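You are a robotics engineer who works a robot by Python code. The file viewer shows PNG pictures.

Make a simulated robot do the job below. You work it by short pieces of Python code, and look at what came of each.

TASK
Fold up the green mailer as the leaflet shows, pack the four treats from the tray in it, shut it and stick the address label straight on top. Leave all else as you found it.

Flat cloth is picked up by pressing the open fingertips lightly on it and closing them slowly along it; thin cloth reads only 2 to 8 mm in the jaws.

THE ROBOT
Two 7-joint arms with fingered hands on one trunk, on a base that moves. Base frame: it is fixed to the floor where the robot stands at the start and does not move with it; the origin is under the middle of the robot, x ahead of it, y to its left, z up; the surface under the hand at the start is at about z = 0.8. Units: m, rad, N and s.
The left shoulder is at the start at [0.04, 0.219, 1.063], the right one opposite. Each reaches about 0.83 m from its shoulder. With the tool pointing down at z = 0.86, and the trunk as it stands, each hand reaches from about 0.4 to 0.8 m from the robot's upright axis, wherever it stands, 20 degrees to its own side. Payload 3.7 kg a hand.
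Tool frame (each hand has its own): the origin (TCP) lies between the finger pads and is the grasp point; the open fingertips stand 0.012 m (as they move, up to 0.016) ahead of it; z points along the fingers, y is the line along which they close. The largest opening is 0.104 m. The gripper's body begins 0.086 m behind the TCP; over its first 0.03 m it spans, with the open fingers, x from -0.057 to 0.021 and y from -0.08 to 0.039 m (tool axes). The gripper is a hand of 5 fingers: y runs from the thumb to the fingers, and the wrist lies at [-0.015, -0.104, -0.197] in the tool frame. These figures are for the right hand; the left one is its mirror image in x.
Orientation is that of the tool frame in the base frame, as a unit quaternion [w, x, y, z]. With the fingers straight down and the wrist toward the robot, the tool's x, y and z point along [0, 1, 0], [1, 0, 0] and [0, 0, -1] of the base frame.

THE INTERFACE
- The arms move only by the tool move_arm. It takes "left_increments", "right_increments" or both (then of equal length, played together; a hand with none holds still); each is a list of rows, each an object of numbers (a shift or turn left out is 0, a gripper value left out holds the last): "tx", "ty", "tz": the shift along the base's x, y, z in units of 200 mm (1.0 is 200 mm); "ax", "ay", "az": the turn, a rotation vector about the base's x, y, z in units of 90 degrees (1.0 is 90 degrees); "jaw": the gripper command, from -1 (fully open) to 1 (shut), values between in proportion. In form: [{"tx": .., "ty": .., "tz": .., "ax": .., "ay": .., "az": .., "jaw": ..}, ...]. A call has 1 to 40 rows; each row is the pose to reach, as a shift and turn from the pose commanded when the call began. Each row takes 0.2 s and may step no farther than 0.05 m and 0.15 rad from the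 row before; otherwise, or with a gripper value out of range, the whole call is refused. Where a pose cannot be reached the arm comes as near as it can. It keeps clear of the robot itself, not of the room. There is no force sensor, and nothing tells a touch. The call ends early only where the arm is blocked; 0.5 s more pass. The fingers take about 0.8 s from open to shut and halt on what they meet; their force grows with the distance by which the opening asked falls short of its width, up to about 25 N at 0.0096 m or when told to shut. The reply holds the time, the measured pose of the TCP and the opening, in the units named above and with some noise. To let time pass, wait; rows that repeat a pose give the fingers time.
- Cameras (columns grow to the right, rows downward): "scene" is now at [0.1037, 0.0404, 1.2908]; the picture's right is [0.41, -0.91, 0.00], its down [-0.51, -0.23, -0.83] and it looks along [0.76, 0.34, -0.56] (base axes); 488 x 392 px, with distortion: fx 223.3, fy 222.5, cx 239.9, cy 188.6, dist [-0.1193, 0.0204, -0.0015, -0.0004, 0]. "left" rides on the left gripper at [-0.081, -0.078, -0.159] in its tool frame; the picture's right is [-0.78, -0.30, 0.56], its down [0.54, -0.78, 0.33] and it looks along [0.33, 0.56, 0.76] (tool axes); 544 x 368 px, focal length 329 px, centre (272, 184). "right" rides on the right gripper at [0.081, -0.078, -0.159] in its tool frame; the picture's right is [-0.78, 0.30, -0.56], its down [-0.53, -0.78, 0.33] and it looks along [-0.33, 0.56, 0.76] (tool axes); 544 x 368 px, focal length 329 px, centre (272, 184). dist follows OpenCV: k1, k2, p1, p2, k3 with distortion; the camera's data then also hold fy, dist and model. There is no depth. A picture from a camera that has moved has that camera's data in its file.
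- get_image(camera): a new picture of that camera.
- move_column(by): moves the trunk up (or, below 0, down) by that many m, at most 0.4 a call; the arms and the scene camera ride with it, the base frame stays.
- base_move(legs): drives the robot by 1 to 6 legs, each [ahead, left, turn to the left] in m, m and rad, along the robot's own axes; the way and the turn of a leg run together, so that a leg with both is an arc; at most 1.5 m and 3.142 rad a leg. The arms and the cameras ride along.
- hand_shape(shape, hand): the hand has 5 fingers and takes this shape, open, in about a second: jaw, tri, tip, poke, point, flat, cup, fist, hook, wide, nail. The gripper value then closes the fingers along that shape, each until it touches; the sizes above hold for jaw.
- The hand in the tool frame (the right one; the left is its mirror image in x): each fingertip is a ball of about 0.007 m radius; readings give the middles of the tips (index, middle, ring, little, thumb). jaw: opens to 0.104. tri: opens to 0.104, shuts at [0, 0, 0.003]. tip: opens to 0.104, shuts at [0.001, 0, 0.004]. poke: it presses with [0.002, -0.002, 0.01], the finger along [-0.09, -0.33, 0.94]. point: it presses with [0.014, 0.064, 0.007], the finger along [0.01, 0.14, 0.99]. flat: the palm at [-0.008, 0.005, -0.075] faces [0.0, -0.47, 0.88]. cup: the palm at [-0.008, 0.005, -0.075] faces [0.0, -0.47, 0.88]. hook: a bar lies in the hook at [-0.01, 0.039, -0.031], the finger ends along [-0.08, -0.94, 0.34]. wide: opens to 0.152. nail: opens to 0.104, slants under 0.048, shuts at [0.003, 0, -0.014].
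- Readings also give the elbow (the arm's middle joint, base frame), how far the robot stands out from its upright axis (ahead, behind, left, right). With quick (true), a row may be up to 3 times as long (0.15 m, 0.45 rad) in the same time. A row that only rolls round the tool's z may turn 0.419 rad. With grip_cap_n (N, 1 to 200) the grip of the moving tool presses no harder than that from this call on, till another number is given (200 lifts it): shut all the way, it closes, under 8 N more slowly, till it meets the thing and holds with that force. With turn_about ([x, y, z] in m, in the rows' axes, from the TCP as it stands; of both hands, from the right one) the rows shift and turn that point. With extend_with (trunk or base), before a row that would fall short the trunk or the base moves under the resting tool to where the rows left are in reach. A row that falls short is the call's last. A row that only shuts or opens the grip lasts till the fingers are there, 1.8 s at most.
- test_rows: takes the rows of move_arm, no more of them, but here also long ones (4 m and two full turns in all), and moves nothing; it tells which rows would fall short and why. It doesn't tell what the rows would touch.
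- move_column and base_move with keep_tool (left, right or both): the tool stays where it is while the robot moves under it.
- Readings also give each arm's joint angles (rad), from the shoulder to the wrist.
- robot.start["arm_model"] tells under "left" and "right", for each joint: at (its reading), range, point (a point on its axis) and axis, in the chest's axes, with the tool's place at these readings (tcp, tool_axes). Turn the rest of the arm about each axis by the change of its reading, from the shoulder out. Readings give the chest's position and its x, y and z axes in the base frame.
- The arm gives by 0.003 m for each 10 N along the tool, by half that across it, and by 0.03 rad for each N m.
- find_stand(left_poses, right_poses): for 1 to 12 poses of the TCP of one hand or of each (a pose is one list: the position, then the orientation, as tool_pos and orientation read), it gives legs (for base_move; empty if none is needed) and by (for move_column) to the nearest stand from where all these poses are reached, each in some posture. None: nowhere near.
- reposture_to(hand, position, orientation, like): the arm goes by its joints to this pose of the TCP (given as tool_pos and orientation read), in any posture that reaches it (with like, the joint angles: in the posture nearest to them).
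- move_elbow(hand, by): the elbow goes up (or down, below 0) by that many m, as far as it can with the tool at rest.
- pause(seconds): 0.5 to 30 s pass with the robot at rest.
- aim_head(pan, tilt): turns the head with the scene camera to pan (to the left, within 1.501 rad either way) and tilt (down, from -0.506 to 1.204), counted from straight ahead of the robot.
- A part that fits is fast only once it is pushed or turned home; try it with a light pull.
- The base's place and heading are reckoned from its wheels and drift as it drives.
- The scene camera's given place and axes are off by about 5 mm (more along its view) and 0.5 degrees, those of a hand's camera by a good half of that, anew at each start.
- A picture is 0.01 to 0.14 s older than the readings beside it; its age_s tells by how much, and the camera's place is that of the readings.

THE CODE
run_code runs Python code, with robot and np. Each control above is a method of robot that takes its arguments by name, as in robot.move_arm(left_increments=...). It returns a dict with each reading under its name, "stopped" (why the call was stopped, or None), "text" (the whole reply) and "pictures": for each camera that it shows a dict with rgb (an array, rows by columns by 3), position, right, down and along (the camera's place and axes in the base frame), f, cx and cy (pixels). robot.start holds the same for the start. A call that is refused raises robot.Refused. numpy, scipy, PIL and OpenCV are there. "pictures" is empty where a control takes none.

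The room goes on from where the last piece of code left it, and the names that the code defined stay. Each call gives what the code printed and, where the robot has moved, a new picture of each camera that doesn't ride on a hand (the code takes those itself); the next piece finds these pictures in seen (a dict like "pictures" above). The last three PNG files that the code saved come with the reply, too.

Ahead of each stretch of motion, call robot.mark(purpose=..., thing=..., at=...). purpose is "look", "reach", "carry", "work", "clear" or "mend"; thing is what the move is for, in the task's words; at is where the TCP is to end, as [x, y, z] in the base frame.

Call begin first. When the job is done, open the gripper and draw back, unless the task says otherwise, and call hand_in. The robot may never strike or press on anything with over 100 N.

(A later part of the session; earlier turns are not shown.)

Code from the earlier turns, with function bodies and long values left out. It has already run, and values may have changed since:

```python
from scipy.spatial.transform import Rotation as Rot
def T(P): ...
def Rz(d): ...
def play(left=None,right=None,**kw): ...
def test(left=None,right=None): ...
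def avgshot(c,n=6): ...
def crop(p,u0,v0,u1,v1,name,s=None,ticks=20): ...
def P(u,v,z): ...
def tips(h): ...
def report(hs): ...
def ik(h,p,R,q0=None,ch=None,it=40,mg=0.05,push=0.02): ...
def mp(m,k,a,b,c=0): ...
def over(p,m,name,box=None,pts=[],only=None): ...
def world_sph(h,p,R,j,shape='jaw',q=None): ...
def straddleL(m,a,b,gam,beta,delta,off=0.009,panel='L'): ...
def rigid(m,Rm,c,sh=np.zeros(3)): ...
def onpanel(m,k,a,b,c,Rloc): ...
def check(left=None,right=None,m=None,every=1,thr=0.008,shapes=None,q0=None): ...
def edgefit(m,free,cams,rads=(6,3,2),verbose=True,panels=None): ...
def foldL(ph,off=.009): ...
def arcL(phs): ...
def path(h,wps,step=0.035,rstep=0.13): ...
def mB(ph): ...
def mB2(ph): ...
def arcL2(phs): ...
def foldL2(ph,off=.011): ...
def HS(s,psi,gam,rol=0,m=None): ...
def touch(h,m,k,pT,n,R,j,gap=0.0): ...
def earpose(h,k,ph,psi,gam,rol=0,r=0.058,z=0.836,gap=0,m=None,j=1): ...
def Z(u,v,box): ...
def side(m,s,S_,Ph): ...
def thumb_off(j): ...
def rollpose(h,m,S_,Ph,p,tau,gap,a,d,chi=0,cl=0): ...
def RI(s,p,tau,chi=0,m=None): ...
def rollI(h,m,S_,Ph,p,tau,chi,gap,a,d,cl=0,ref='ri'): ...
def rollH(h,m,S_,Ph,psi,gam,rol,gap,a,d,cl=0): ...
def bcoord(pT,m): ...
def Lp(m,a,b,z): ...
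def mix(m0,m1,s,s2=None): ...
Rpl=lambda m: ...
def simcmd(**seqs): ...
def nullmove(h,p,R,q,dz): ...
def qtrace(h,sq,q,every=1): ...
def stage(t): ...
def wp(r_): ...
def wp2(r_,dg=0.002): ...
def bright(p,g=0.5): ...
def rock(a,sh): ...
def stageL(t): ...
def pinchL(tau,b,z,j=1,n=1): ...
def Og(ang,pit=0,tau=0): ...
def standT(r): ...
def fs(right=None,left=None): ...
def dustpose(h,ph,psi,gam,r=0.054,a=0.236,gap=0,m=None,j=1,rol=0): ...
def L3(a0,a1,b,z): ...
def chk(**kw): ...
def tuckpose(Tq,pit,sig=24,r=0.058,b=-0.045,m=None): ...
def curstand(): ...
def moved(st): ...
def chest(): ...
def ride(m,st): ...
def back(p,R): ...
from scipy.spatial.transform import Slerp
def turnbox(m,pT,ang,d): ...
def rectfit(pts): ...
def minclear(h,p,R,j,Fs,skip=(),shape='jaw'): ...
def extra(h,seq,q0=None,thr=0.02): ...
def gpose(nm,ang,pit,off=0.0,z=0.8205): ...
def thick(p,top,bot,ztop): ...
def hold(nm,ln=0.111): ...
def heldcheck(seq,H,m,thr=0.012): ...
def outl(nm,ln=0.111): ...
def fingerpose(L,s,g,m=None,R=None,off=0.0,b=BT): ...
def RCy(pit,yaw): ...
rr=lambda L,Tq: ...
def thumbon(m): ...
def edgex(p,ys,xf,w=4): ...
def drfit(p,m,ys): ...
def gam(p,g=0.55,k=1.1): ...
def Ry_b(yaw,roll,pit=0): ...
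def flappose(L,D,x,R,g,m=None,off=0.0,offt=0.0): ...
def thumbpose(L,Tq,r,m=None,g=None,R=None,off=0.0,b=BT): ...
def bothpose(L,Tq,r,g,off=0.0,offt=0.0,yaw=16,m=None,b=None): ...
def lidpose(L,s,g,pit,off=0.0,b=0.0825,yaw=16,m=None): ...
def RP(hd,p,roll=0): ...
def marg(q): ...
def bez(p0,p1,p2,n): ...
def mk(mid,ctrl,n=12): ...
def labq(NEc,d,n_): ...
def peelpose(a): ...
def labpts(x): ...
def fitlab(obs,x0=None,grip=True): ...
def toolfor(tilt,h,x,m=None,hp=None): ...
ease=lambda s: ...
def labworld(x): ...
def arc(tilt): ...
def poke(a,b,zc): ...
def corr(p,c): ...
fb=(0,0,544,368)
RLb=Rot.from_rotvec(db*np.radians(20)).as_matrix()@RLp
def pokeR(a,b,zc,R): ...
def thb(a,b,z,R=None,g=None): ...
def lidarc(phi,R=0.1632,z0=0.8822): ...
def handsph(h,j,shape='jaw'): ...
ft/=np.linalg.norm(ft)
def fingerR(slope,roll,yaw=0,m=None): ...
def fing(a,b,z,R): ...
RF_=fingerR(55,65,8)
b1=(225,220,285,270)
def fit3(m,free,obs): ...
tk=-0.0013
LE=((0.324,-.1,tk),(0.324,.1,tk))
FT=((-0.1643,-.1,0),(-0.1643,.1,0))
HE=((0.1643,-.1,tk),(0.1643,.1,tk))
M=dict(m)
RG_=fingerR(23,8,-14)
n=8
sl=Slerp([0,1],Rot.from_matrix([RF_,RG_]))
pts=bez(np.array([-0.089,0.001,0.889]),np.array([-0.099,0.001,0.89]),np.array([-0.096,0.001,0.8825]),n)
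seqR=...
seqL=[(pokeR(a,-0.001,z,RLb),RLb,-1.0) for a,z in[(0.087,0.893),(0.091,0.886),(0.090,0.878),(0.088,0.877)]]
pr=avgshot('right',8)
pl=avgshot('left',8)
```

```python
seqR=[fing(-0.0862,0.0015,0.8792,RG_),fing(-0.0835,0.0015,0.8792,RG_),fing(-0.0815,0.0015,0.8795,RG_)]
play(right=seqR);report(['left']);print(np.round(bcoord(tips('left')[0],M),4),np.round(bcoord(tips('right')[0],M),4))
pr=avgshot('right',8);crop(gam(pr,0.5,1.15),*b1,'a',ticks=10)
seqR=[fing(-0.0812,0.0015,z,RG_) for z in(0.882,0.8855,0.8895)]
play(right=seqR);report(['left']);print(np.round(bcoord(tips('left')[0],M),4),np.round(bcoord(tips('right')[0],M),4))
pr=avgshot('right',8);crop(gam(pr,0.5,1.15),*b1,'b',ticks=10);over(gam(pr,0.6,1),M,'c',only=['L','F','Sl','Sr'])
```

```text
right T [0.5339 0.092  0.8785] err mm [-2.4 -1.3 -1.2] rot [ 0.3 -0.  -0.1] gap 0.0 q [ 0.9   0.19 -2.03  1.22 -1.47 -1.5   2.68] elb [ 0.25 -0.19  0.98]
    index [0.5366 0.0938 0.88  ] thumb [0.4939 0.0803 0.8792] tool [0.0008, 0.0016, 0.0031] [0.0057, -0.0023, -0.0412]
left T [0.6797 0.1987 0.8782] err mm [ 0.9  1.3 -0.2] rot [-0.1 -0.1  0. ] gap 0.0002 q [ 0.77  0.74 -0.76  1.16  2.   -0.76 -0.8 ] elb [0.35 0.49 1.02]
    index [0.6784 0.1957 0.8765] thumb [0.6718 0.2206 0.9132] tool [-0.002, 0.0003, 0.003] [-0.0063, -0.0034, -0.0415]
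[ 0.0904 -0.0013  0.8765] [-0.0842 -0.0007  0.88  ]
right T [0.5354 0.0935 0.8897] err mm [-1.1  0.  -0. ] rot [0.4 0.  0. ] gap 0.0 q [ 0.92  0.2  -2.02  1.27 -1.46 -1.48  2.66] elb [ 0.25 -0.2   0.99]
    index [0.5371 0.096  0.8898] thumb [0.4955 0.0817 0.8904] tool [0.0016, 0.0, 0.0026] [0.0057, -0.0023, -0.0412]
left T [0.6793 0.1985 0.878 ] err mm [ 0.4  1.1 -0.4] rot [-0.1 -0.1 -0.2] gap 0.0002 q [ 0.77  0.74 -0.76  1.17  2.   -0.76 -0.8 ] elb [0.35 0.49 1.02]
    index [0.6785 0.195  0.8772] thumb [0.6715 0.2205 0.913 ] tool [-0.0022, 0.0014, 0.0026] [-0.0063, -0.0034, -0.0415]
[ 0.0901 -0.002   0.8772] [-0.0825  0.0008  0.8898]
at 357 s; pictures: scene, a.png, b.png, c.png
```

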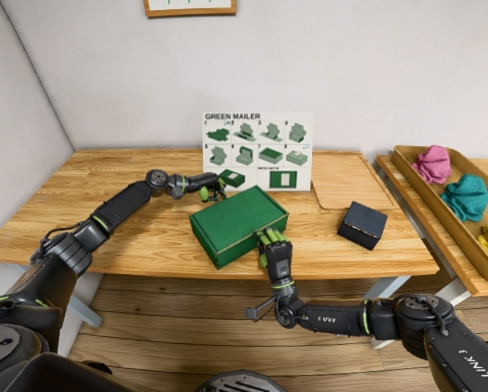

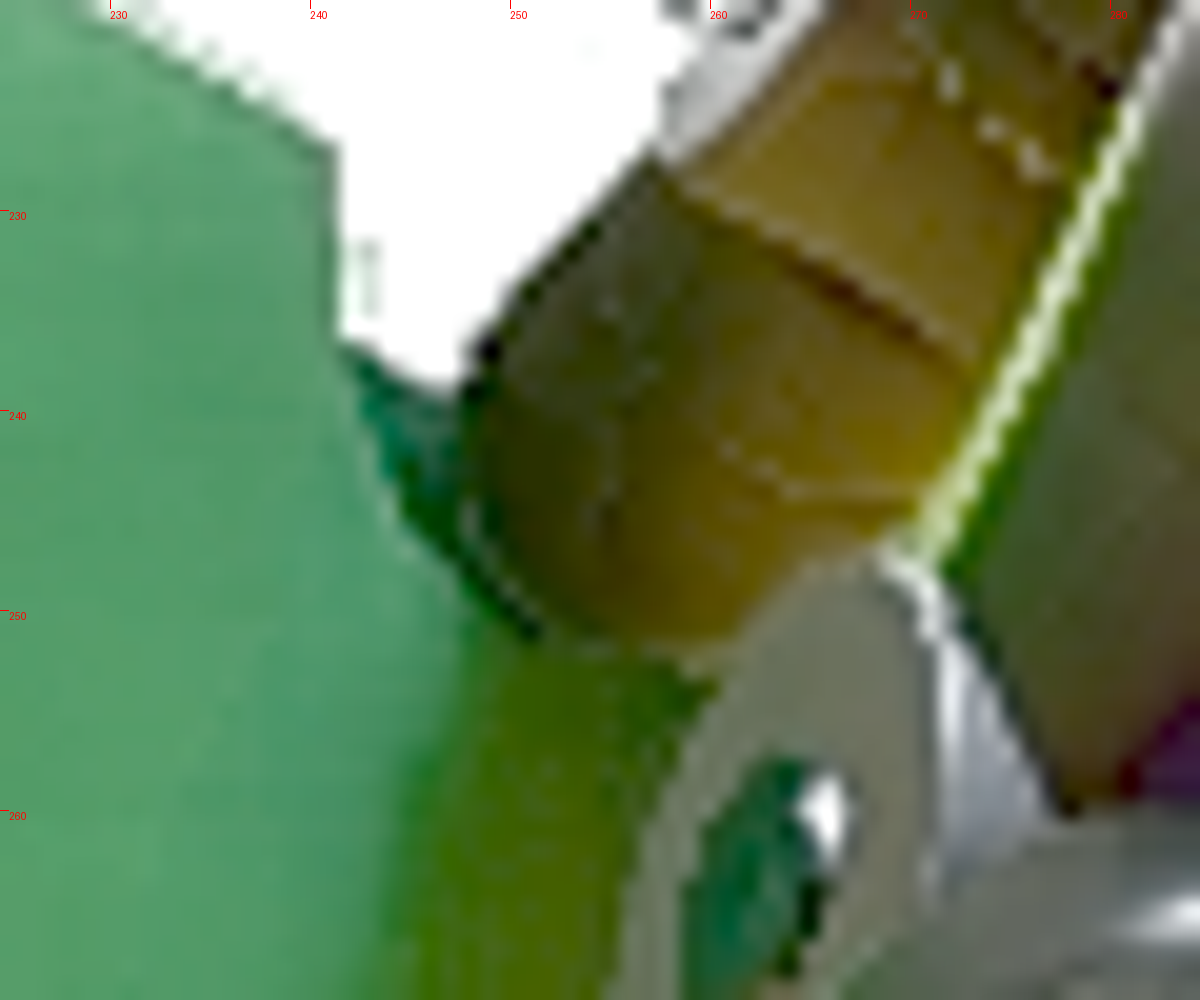

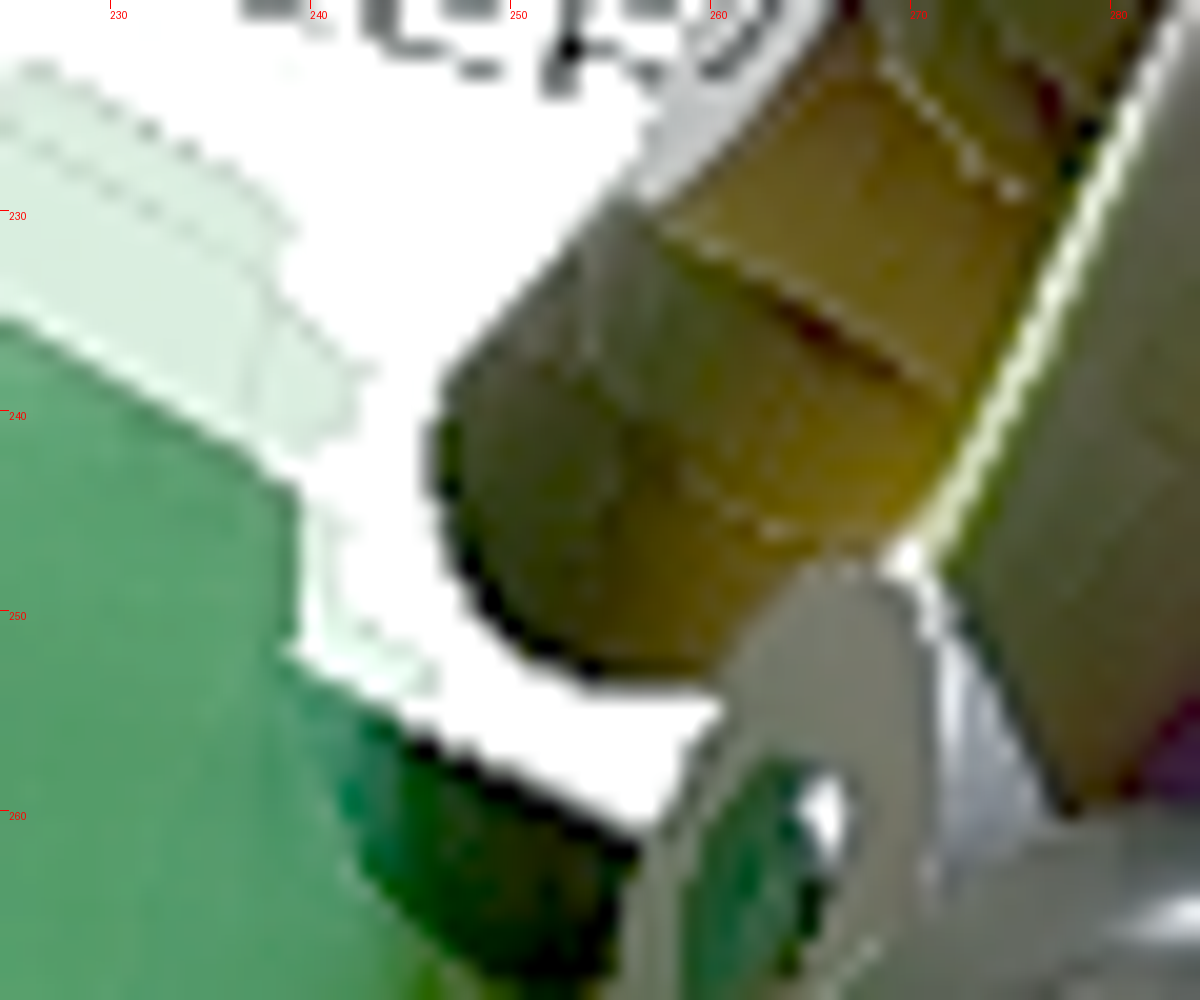

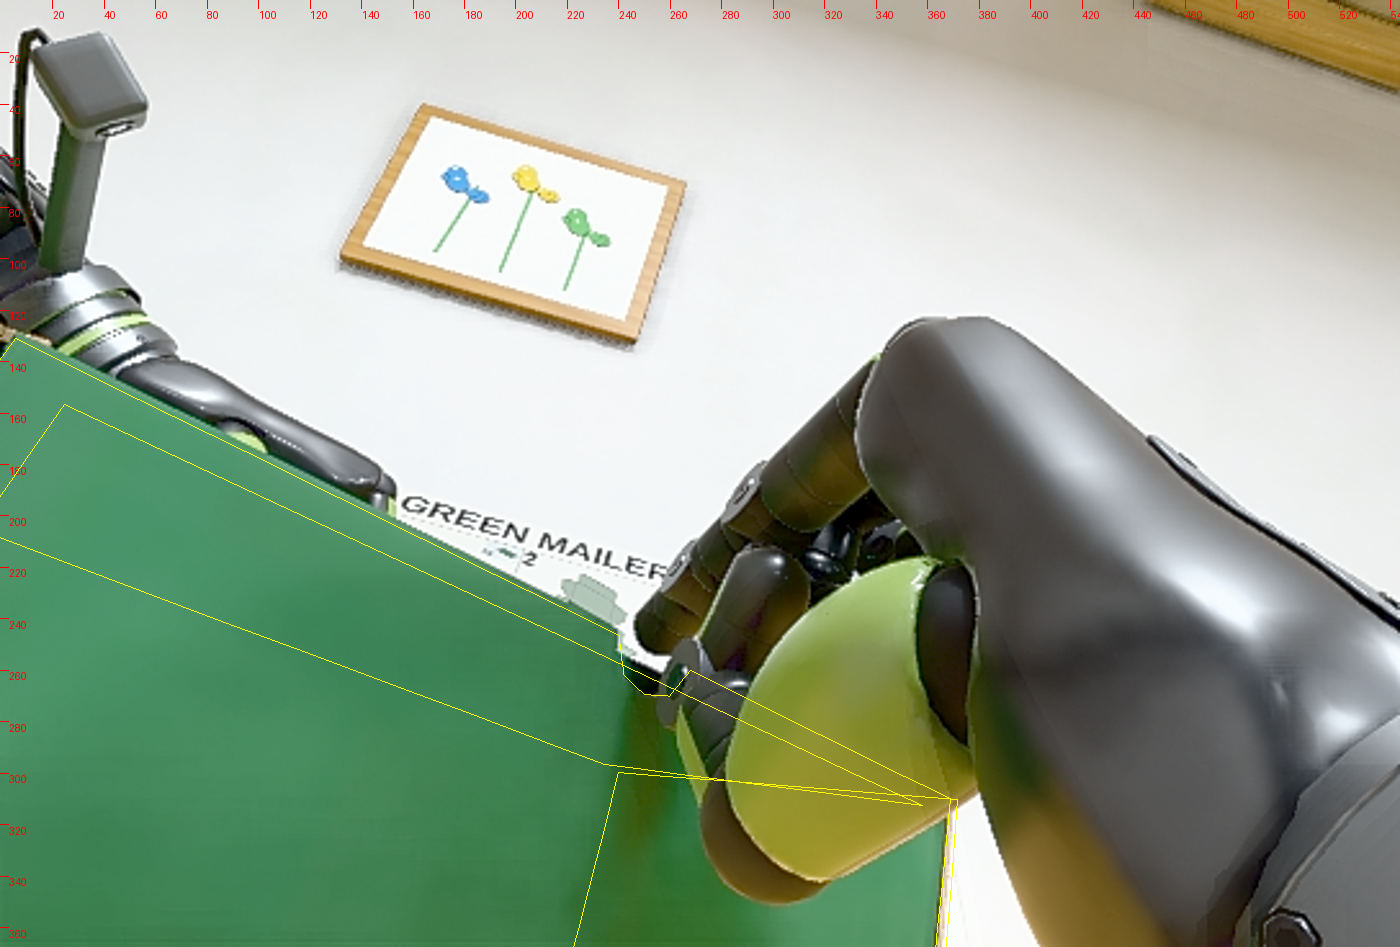

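```python
seqR=[fing(-0.088,0.0015,0.8875,RG_),fing(-0.0895,0.0015,0.881,RG_),fing(-0.087,0.0015,0.8788,RG_),fing(-0.082,0.0015,0.8785,RG_),fing(-0.0755,0.0015,0.8785,RG_)]
play(right=seqR);report(['left']);print(np.round(bcoord(tips('left')[0],M),4),np.round(bcoord(tips('right')[0],M),4))
pr=avgshot('right',4);crop(gam(pr,0.5,1.15),*b1,'a',ticks=10);pl0_=avgshot('left',4)
seqR=[fing(-0.0752,0.0015,z,RG_) for z in(0.882,0.8855)]
play(right=seqR);report(['left']);print(np.round(bcoord(tips('left')[0],M),4),np.round(bcoord(tips('right')[0],M),4))
pr=avgshot('right',4);crop(gam(pr,0.5,1.15),*b1,'b',ticks=10);pl=avgshot('left',4);over(gam(pl,0.7,1),M,'c',box=(400,40,544,140),only=['L','F','Sr'])
```

```text
right T [0.5373 0.0949 0.878 ] err mm [-3.8 -1.9 -0.7] rot [ 0.4 -0.2 -0.2] gap 0.0 q [ 0.89  0.18 -2.02  1.2  -1.48 -1.49  2.69] elb [ 0.25 -0.18  0.98]
    index [0.539  0.0974 0.8781] thumb [0.4973 0.0832 0.8786] tool [0.0016, 0.0, 0.0026] [0.0057, -0.0023, -0.0412]
left T [0.6817 0.2002 0.8774] err mm [ 2.9  2.9 -1. ] rot [ 0.1 -0.2  0.2] gap 0.0002 q [ 0.78  0.74 -0.76  1.16  2.   -0.76 -0.81] elb [0.35 0.49 1.02]
    index [0.6841 0.1941 0.8752] thumb [0.6737 0.2221 0.9125] tool [-0.0007, 0.0044, 0.0053] [-0.0063, -0.0034, -0.0415]
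[ 0.0941 -0.0059  0.8752] [-0.0801  0.0008  0.8781]
right T [0.5397 0.0954 0.8828] err mm [-1.7 -1.6 -2.9] rot [ 0.2 -0.  -0.2] gap 0.0 q [ 0.9   0.19 -2.01  1.23 -1.47 -1.48  2.68] elb [ 0.25 -0.19  0.98]
    index [0.54   0.0991 0.8806] thumb [0.4997 0.0837 0.8835] tool [0.0029, -0.0025, 0.0019] [0.0057, -0.0023, -0.0412]
left T [0.6813 0.1994 0.8785] err mm [2.5 2.1 0.1] rot [-0.  -0.2  0.2] gap 0.0002 q [ 0.78  0.74 -0.76  1.16  2.   -0.75 -0.8 ] elb [0.35 0.49 1.02]
    index [0.6792 0.1984 0.8761] thumb [0.6733 0.2214 0.9135] tool [-0.0014, -0.0018, 0.0025] [-0.0063, -0.0034, -0.0415]
[0.0926 0.0004 0.8761] [-0.0784  0.0016  0.8806]
at 359 s; pictures: scene, a.png, b.png, c.png
```

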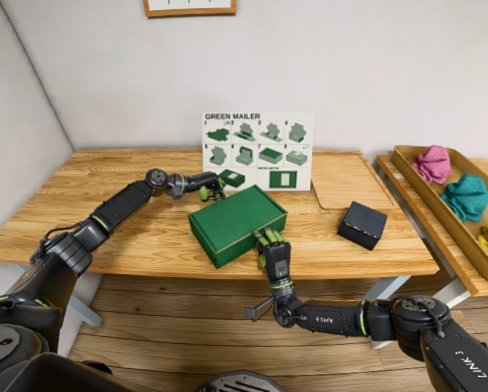

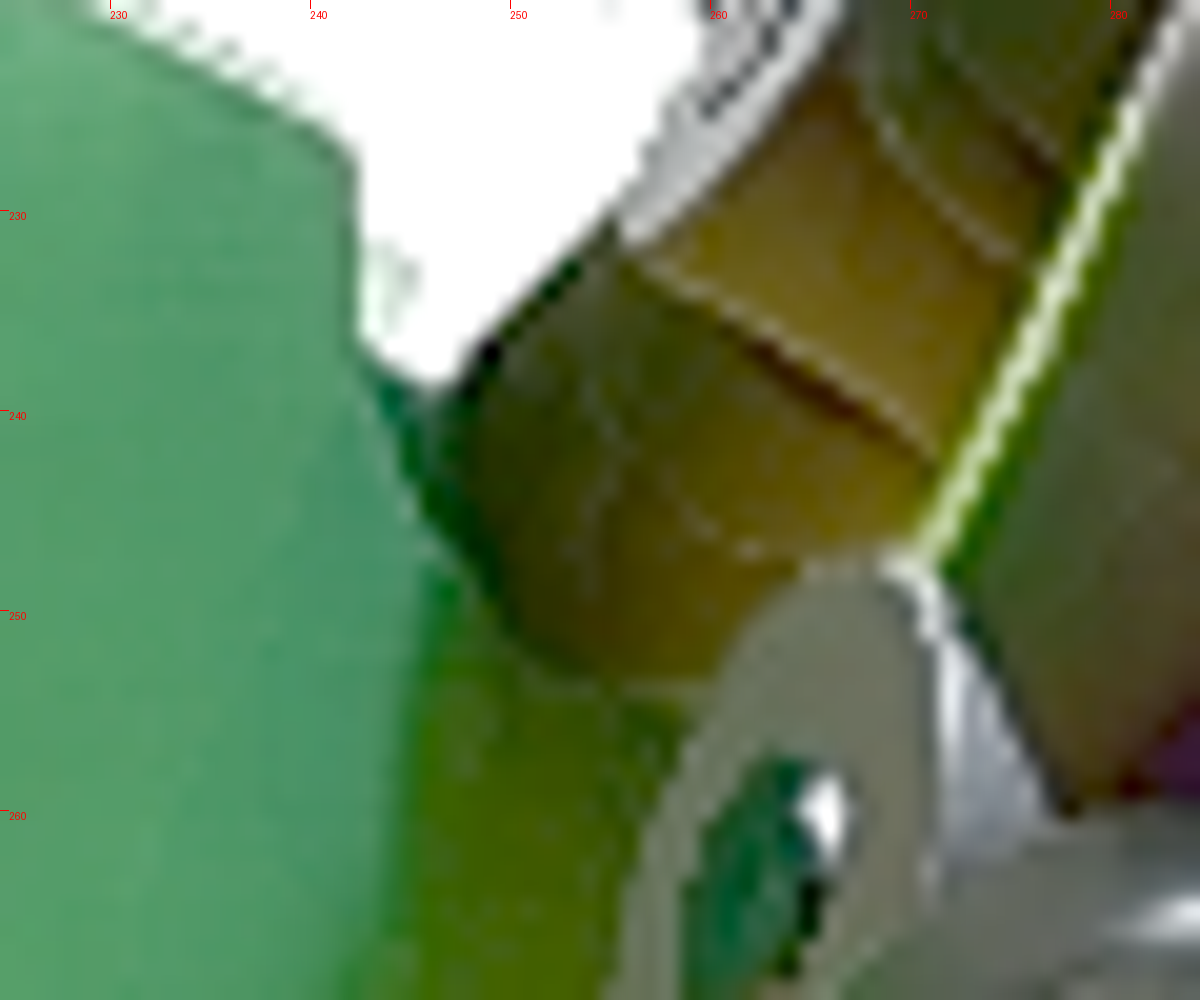

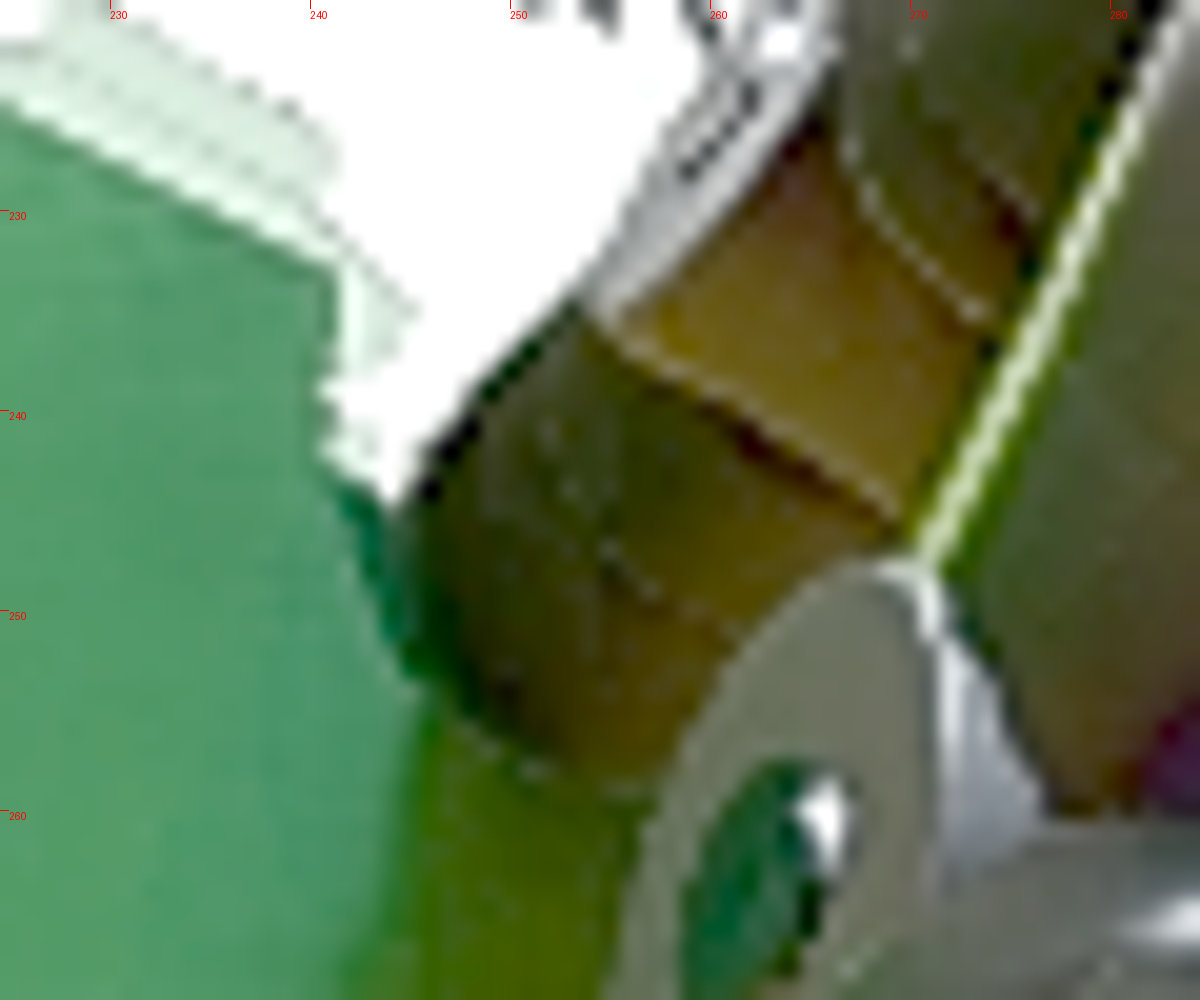

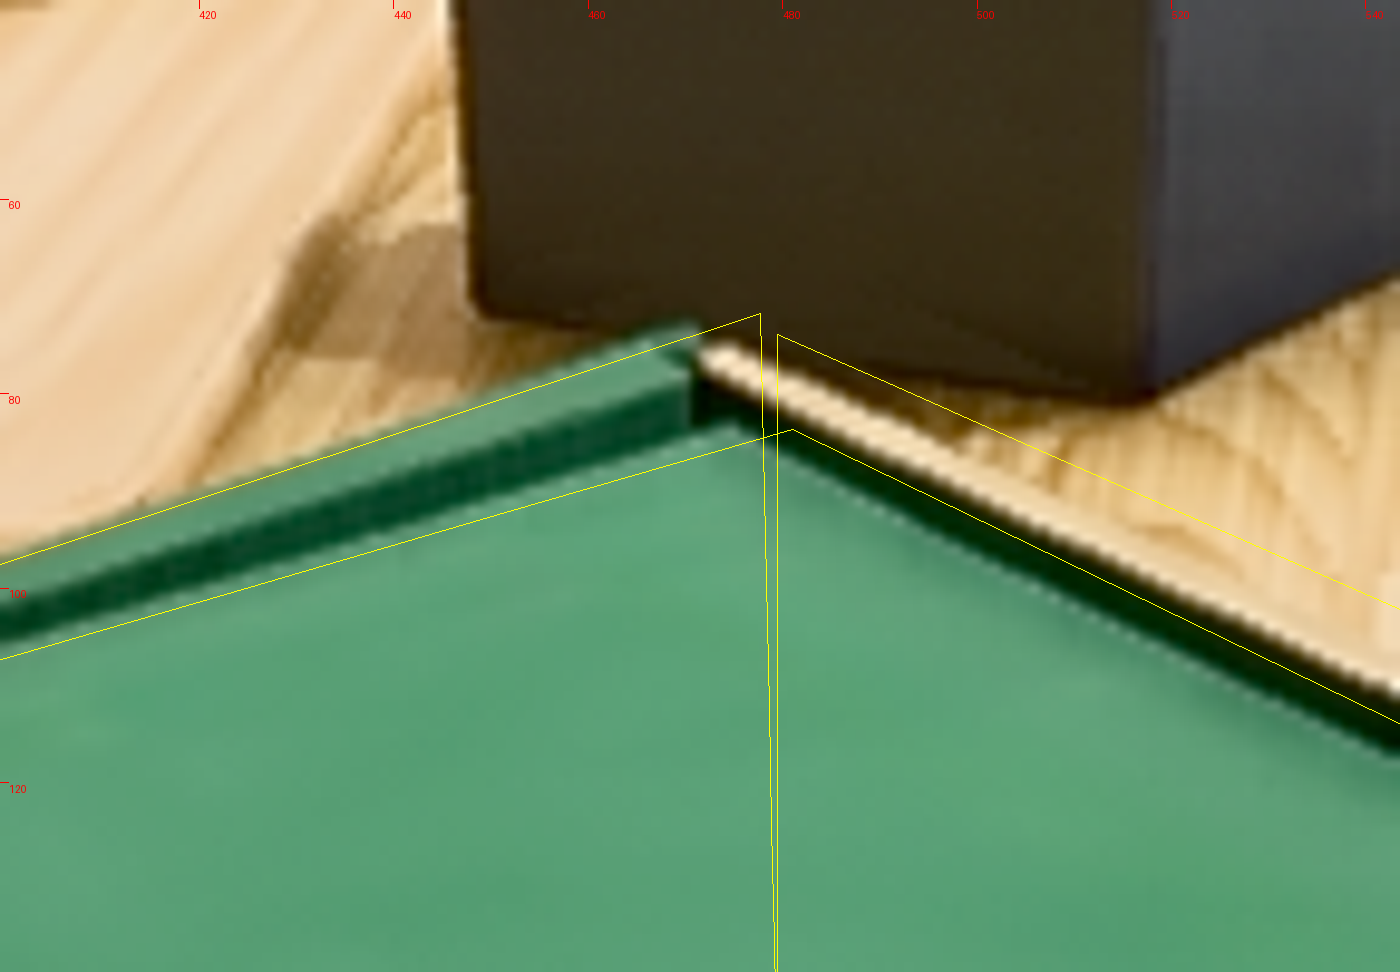

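```python
seqR=[fing(-0.079,0.0015,0.881,RG_),fing(-0.085,0.0015,0.8805,RG_),fing(-0.086,0.001,0.888,RG_),fing(-0.082,-0.008,0.8955,RG_),fing(-0.0755,-0.019,0.8955,RG_)]
seqL=[(pokeR(a,-0.001,z,RLb),RLb,-1.0) for a,z in[(0.090,0.877),(0.094,0.879),(0.095,0.889),(0.089,0.897),(0.079,0.897)]]
robot.mark(purpose='mend',thing='front wall of the mailer, eased off the tuck',at=[float(x) for x in seqR[-1][0]])
play(left=seqL,right=seqR);print(np.round(bcoord(tips('left')[0],M),4),np.round(bcoord(tips('right')[0],M),4))
pr=avgshot('right',8);pl=avgshot('left',8);b2=(430,70,544,160)
over(gam(pr,0.6,1),M,'a',only=['L','F','Sl','Sr']);crop(gam(pl,0.6,1.1),*b2,'b',ticks=10);over(gam(pl,0.7,1),M,'c',only=['L','F','Sr'])
```

```text
left T [0.6729 0.1927 0.8967] err mm [ 1.4  0.6 -1.7] rot [0. 0. 0.] gap 0.0002 q [ 0.78  0.78 -0.78  1.26  1.96 -0.73 -0.7 ] elb [0.34 0.5  1.03]
    index [0.672  0.1886 0.8955] thumb [0.6651 0.2146 0.9318] tool [-0.0025, 0.0015, 0.0033] [-0.0063, -0.0034, -0.0415]
right T [0.5524 0.0789 0.8943] err mm [-0.8 -1.3 -1.4] rot [ 0.2 -0.1 -0.2] gap 0.0 q [ 0.95  0.21 -2.02  1.24 -1.45 -1.46  2.71] elb [ 0.26 -0.2   0.99]
    index [0.5547 0.0819 0.8954] thumb [0.5124 0.0672 0.895 ] tool [0.0019, 0.001, 0.0033] [0.0057, -0.0023, -0.0412]
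[ 0.0811 -0.0034  0.8955] [-0.0765 -0.021   0.8954]
at 361 s; pictures: scene, a.png, b.png, c.png
```

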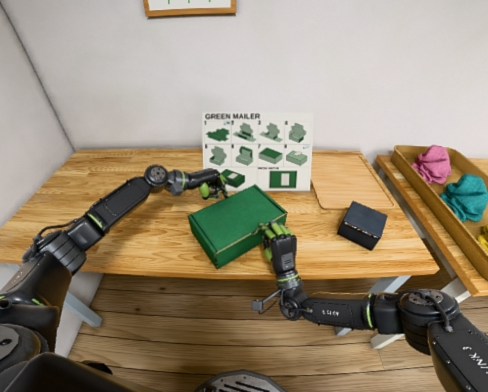

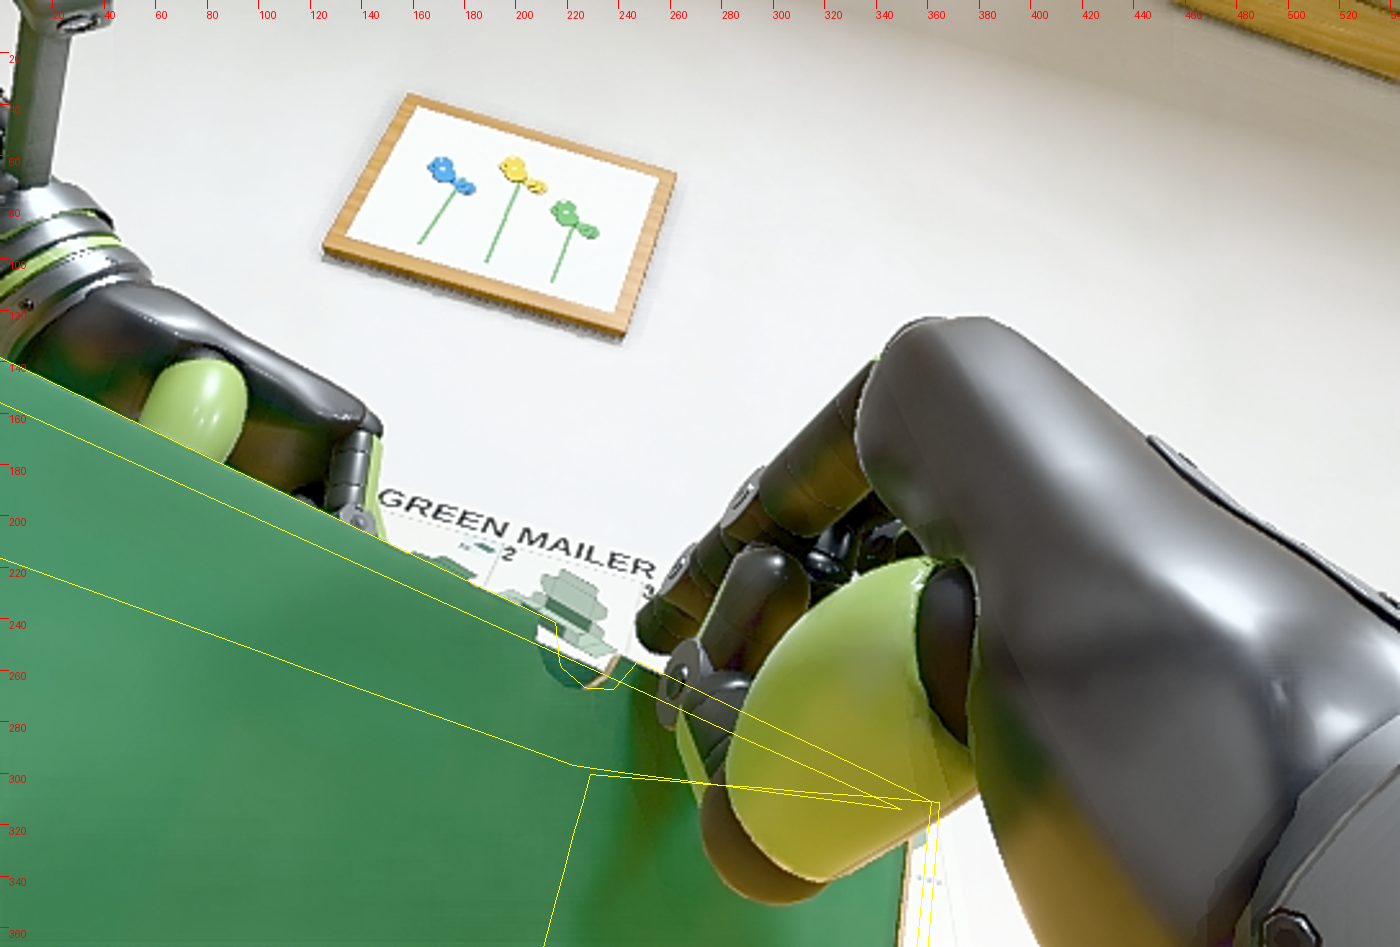

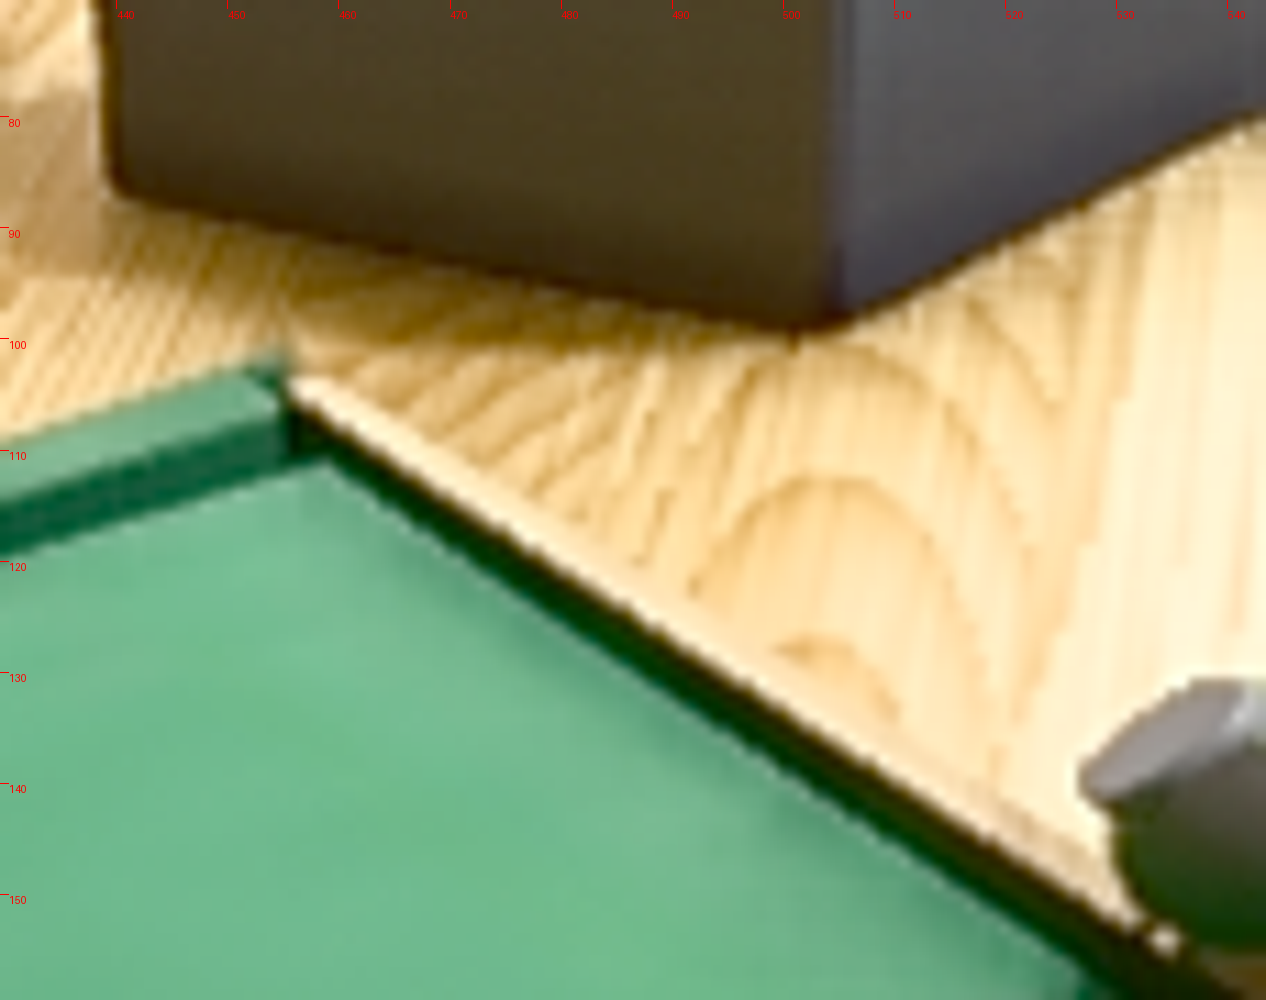

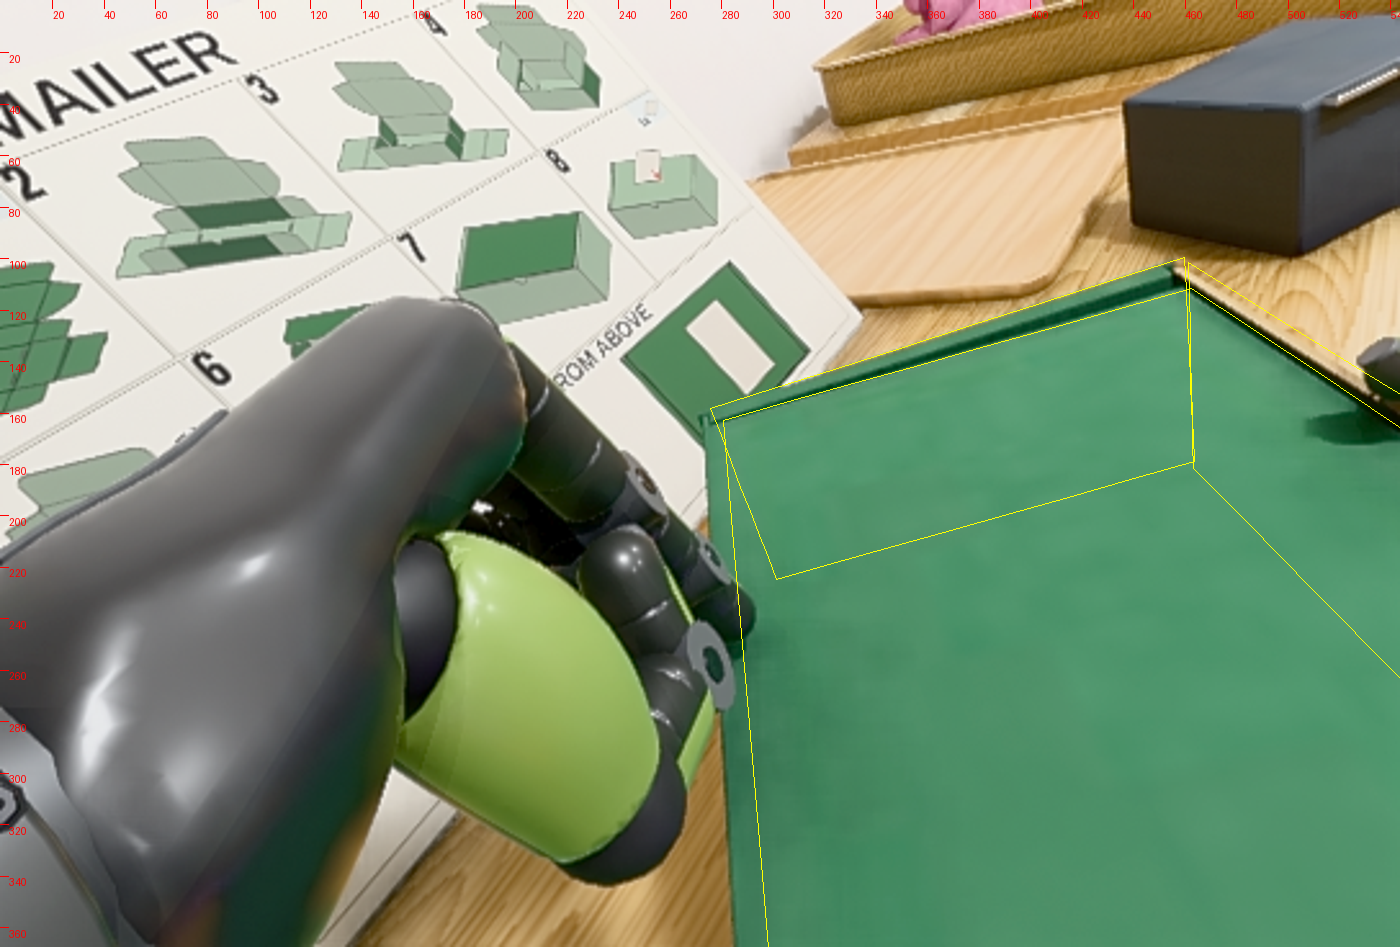

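```python
FO=((-0.1643,-.1,tk),(-0.1643,.1,tk))
ob=[(pr,'F',(-0.1643,0.011,tk),None,Z(537,617,fb)),(pr,'F',(-0.1643,-0.011,tk),None,Z(622,655,fb)),(pr,'F',*FO,Z(0,358,fb)),(pr,'F',(-0.09,-0.1255,tk),(-0.16,-0.1255,tk),Z(897,947,fb)),
(pl,'F',(-0.1643,-0.1255,0),None,Z(305,385,b2)),(pl,'F',*FT,Z(1120,905,b2)),(pl,'L',(0.324,-0.1175,tk),None,Z(325,460,b2)),(pl,'L',*LE,Z(1085,985,b2)),(pl,'Sr',(-0.083,-0.2135,0),None,Z(283,348,b2)),(pl,'Sr',(0.083,-0.2135,0),None,Z(701,416,fb)),(pl,'L',*HE,Z(735,947,fb)),(pl,'L',*HE,Z(708,500,fb))]
m=fit3(M,['u','v','z','th','F','B','L'],ob)
for nm,x in[('wall top',mp(m,'F',-0.1643,0)),('lid edge',mp(m,'L',0.324,0,tk)),('hinge',mp(m,'L',0.1655,0)),('ixR',tips('right')[0]),('ixL',tips('left')[0])]:print(nm,np.round(bcoord(x,m),4))
M=dict(m);da=P(np.cos(np.radians(M['th'])),np.sin(np.radians(M['th'])),0);db=np.cross([0,0,1],da)
aw=bcoord(mp(M,'F',-0.1643,0),M)[0];zw=mp(M,'F',-0.1643,0)[2]
seqR=[fing(aw+a,-0.022,zw+z,RG_) for a,z in[(0.0045,0.009),(0.0045,0.0045),(0.0035,0.003),(0.0005,0.003),(-0.003,0.003)]]
seqL=[(pokeR(0.073,-0.01,z,RLb),RLb,-1.0) for z in(0.894,0.8895,0.8895)]
play(left=seqL,right=seqR);print(np.round(bcoord(tips('left')[0],M),4),np.round(bcoord(tips('right')[0],M),4))
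pr=avgshot('right',8);pl=avgshot('left',8)
over(gam(pr,0.6,1),M,'a',only=['L','F','Sl','Sr']);over(gam(pl,0.6,1.1),M,'b',box=b2,only=['L','F','Sr'])
```

```text
{'u': 0.6054, 'v': 0.1486, 'z': 0.8006, 'th': 36.3307, 'F': 89.2302, 'B': 91.1353, 'L': 90.7175} [ 0.3 -0.3 -0.6  0.3  0.3 -0.7 -0.1 -0.1  0.2 -0.6  0.4  0.5  0.8  0.3 -1.3 -0.3  0.1  0.2]
wall top [-0.0821 -0.      0.8839]
lid edge [-0.0791 -0.      0.8813]
hinge [ 0.0793 -0.      0.8851]
ixR [-0.0803 -0.0237  0.8954]
ixL [ 0.0774 -0.0073  0.8955]
left T [0.6719 0.1855 0.8931] err mm [-0.8 -1.1  2.2] rot [-0.3 -0.1 -0.1] gap 0.0002 q [ 0.78  0.76 -0.77  1.24  1.96 -0.73 -0.72] elb [0.35 0.49 1.02]
    index [0.6702 0.1826 0.8911] thumb [0.664  0.2077 0.928 ] tool [-0.0021, -0.0001, 0.0032] [-0.0063, -0.0034, -0.0415]
right T [0.548  0.076  0.8872] err mm [-0.7 -0.6  0.1] rot [ 0.2 -0.1 -0.2] gap 0.0 q [ 0.93  0.22 -2.02  1.22 -1.46 -1.48  2.72] elb [ 0.26 -0.2   0.99]
    index [0.5516 0.079  0.8897] thumb [0.508  0.0643 0.8879] tool [0.0016, 0.0025, 0.0044] [0.0057, -0.0023, -0.0412]
[ 0.0724 -0.011   0.8911] [-0.0845 -0.0242  0.8897]
at 362 s; pictures: scene, a.png, b.png
```

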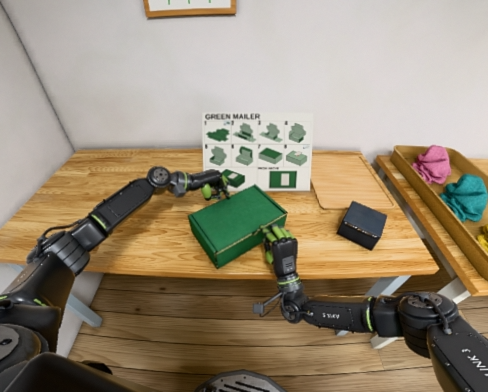

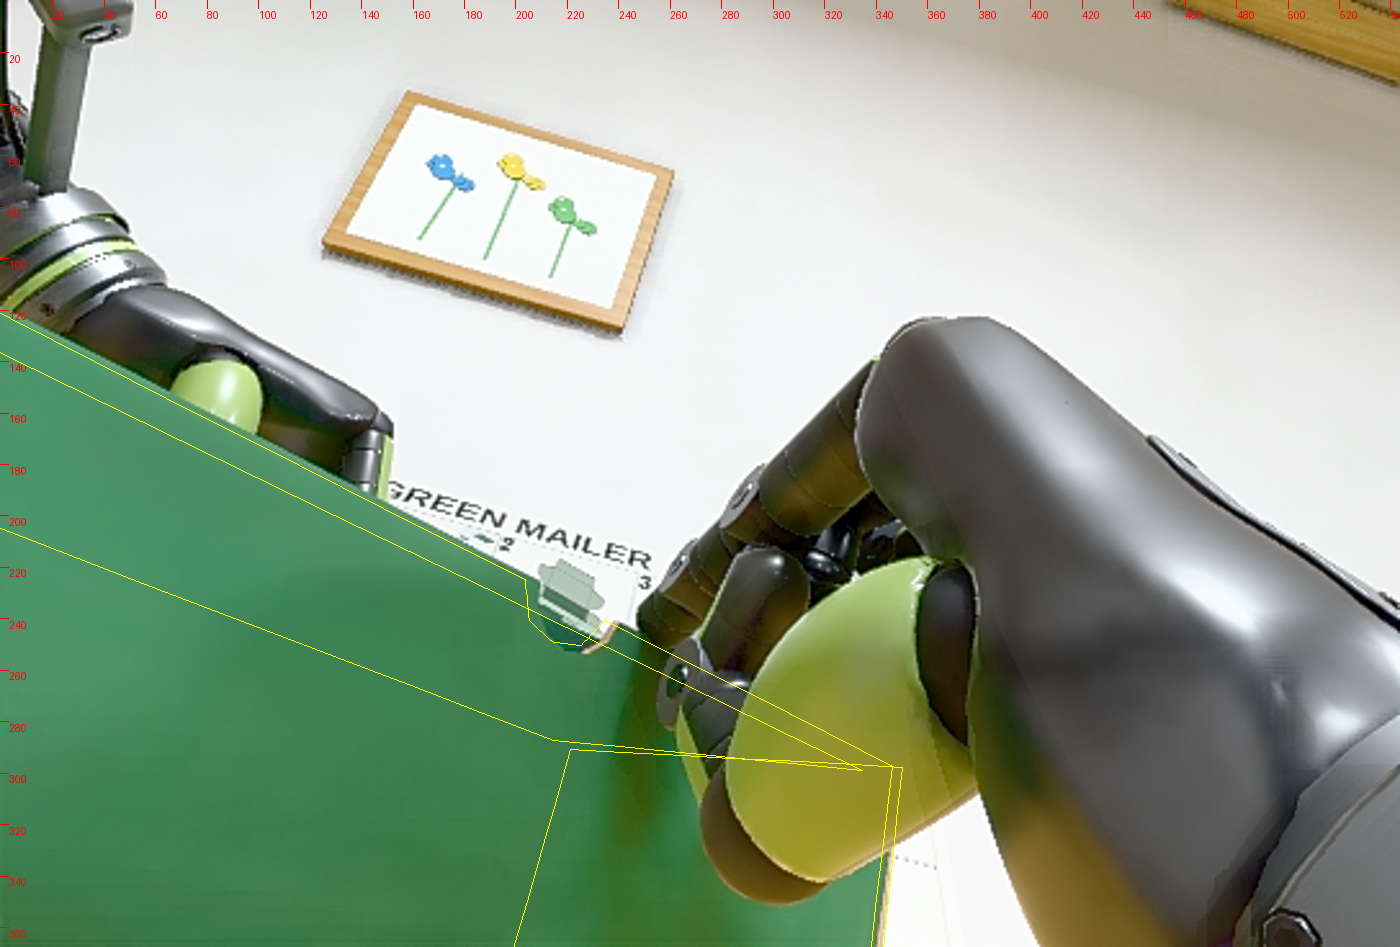

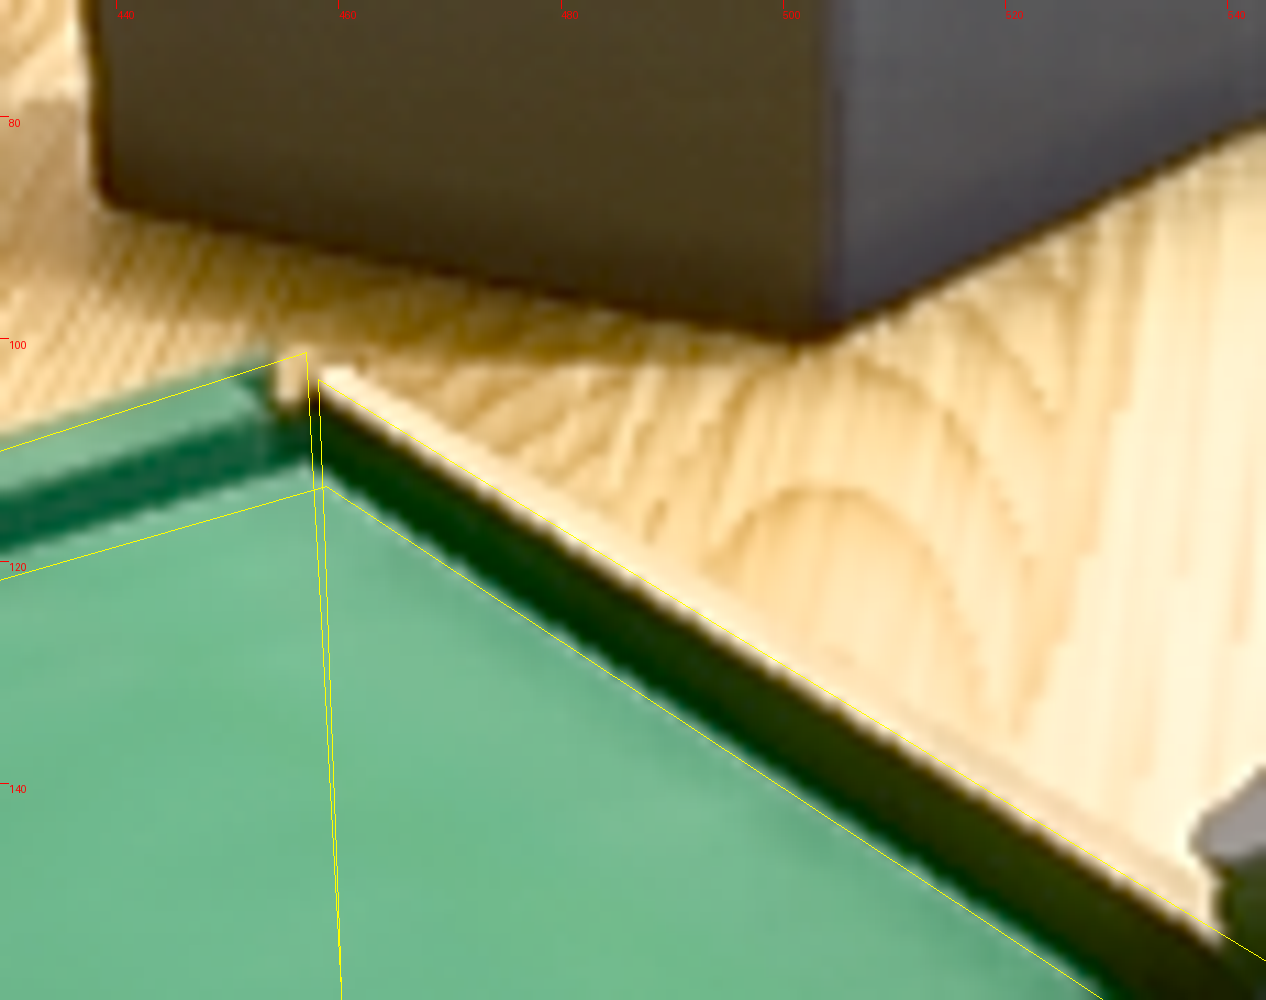

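```python
ob=[(pr,'F',(-0.1643,0.011,tk),None,Z(537,585,fb)),(pr,'F',(-0.1643,-0.011,tk),None,Z(620,624,fb)),(pr,'F',*FO,Z(0,311,fb)),(pr,'F',(-0.09,-0.1255,tk),(-0.16,-0.1255,tk),Z(879,947,fb)),
(pl,'F',(-0.1643,-0.1255,0),None,Z(335,378,b2)),(pl,'F',*FT,Z(1190,900,b2)),(pl,'L',(0.324,-0.1175,tk),None,Z(308,462,b2)),(pl,'L',*LE,Z(1095,995,b2)),(pl,'Sr',(-0.083,-0.2135,0),None,Z(272,347,b2))]
m=fit3(M,['u','v','z','F','L'],ob)
for nm,x in[('wall top',mp(m,'F',-0.1643,0)),('lid edge',mp(m,'L',0.324,0,tk)),('hinge',mp(m,'L',0.1655,0)),('ixR',tips('right')[0]),('ixL',tips('left')[0])]:print(nm,np.round(bcoord(x,M),4),np.round(bcoord(x,m),4))
```

```text
{'u': 0.6074, 'v': 0.1482, 'z': 0.8001, 'F': 87.0735, 'L': 90.6831} [ 0.7 -0.2 -0.7  0.4 -0.1  0.2 -0.2 -0.4  0.3 -0.4  0.3  0.4  0.4  0.5]
wall top [-0.0839 -0.0016  0.8833] [-0.0853  0.      0.8833]
lid edge [-0.0777 -0.0016  0.8808] [-0.0791  0.      0.8808]
hinge [ 0.0807 -0.0016  0.8845] [0.0793 0.     0.8845]
ixR [-0.0845 -0.0242  0.8897] [-0.0859 -0.0227  0.8897]
ixL [ 0.0724 -0.011   0.8911] [ 0.0711 -0.0094  0.8911]
at 362 s; pictures: none, as the robot has not moved
```

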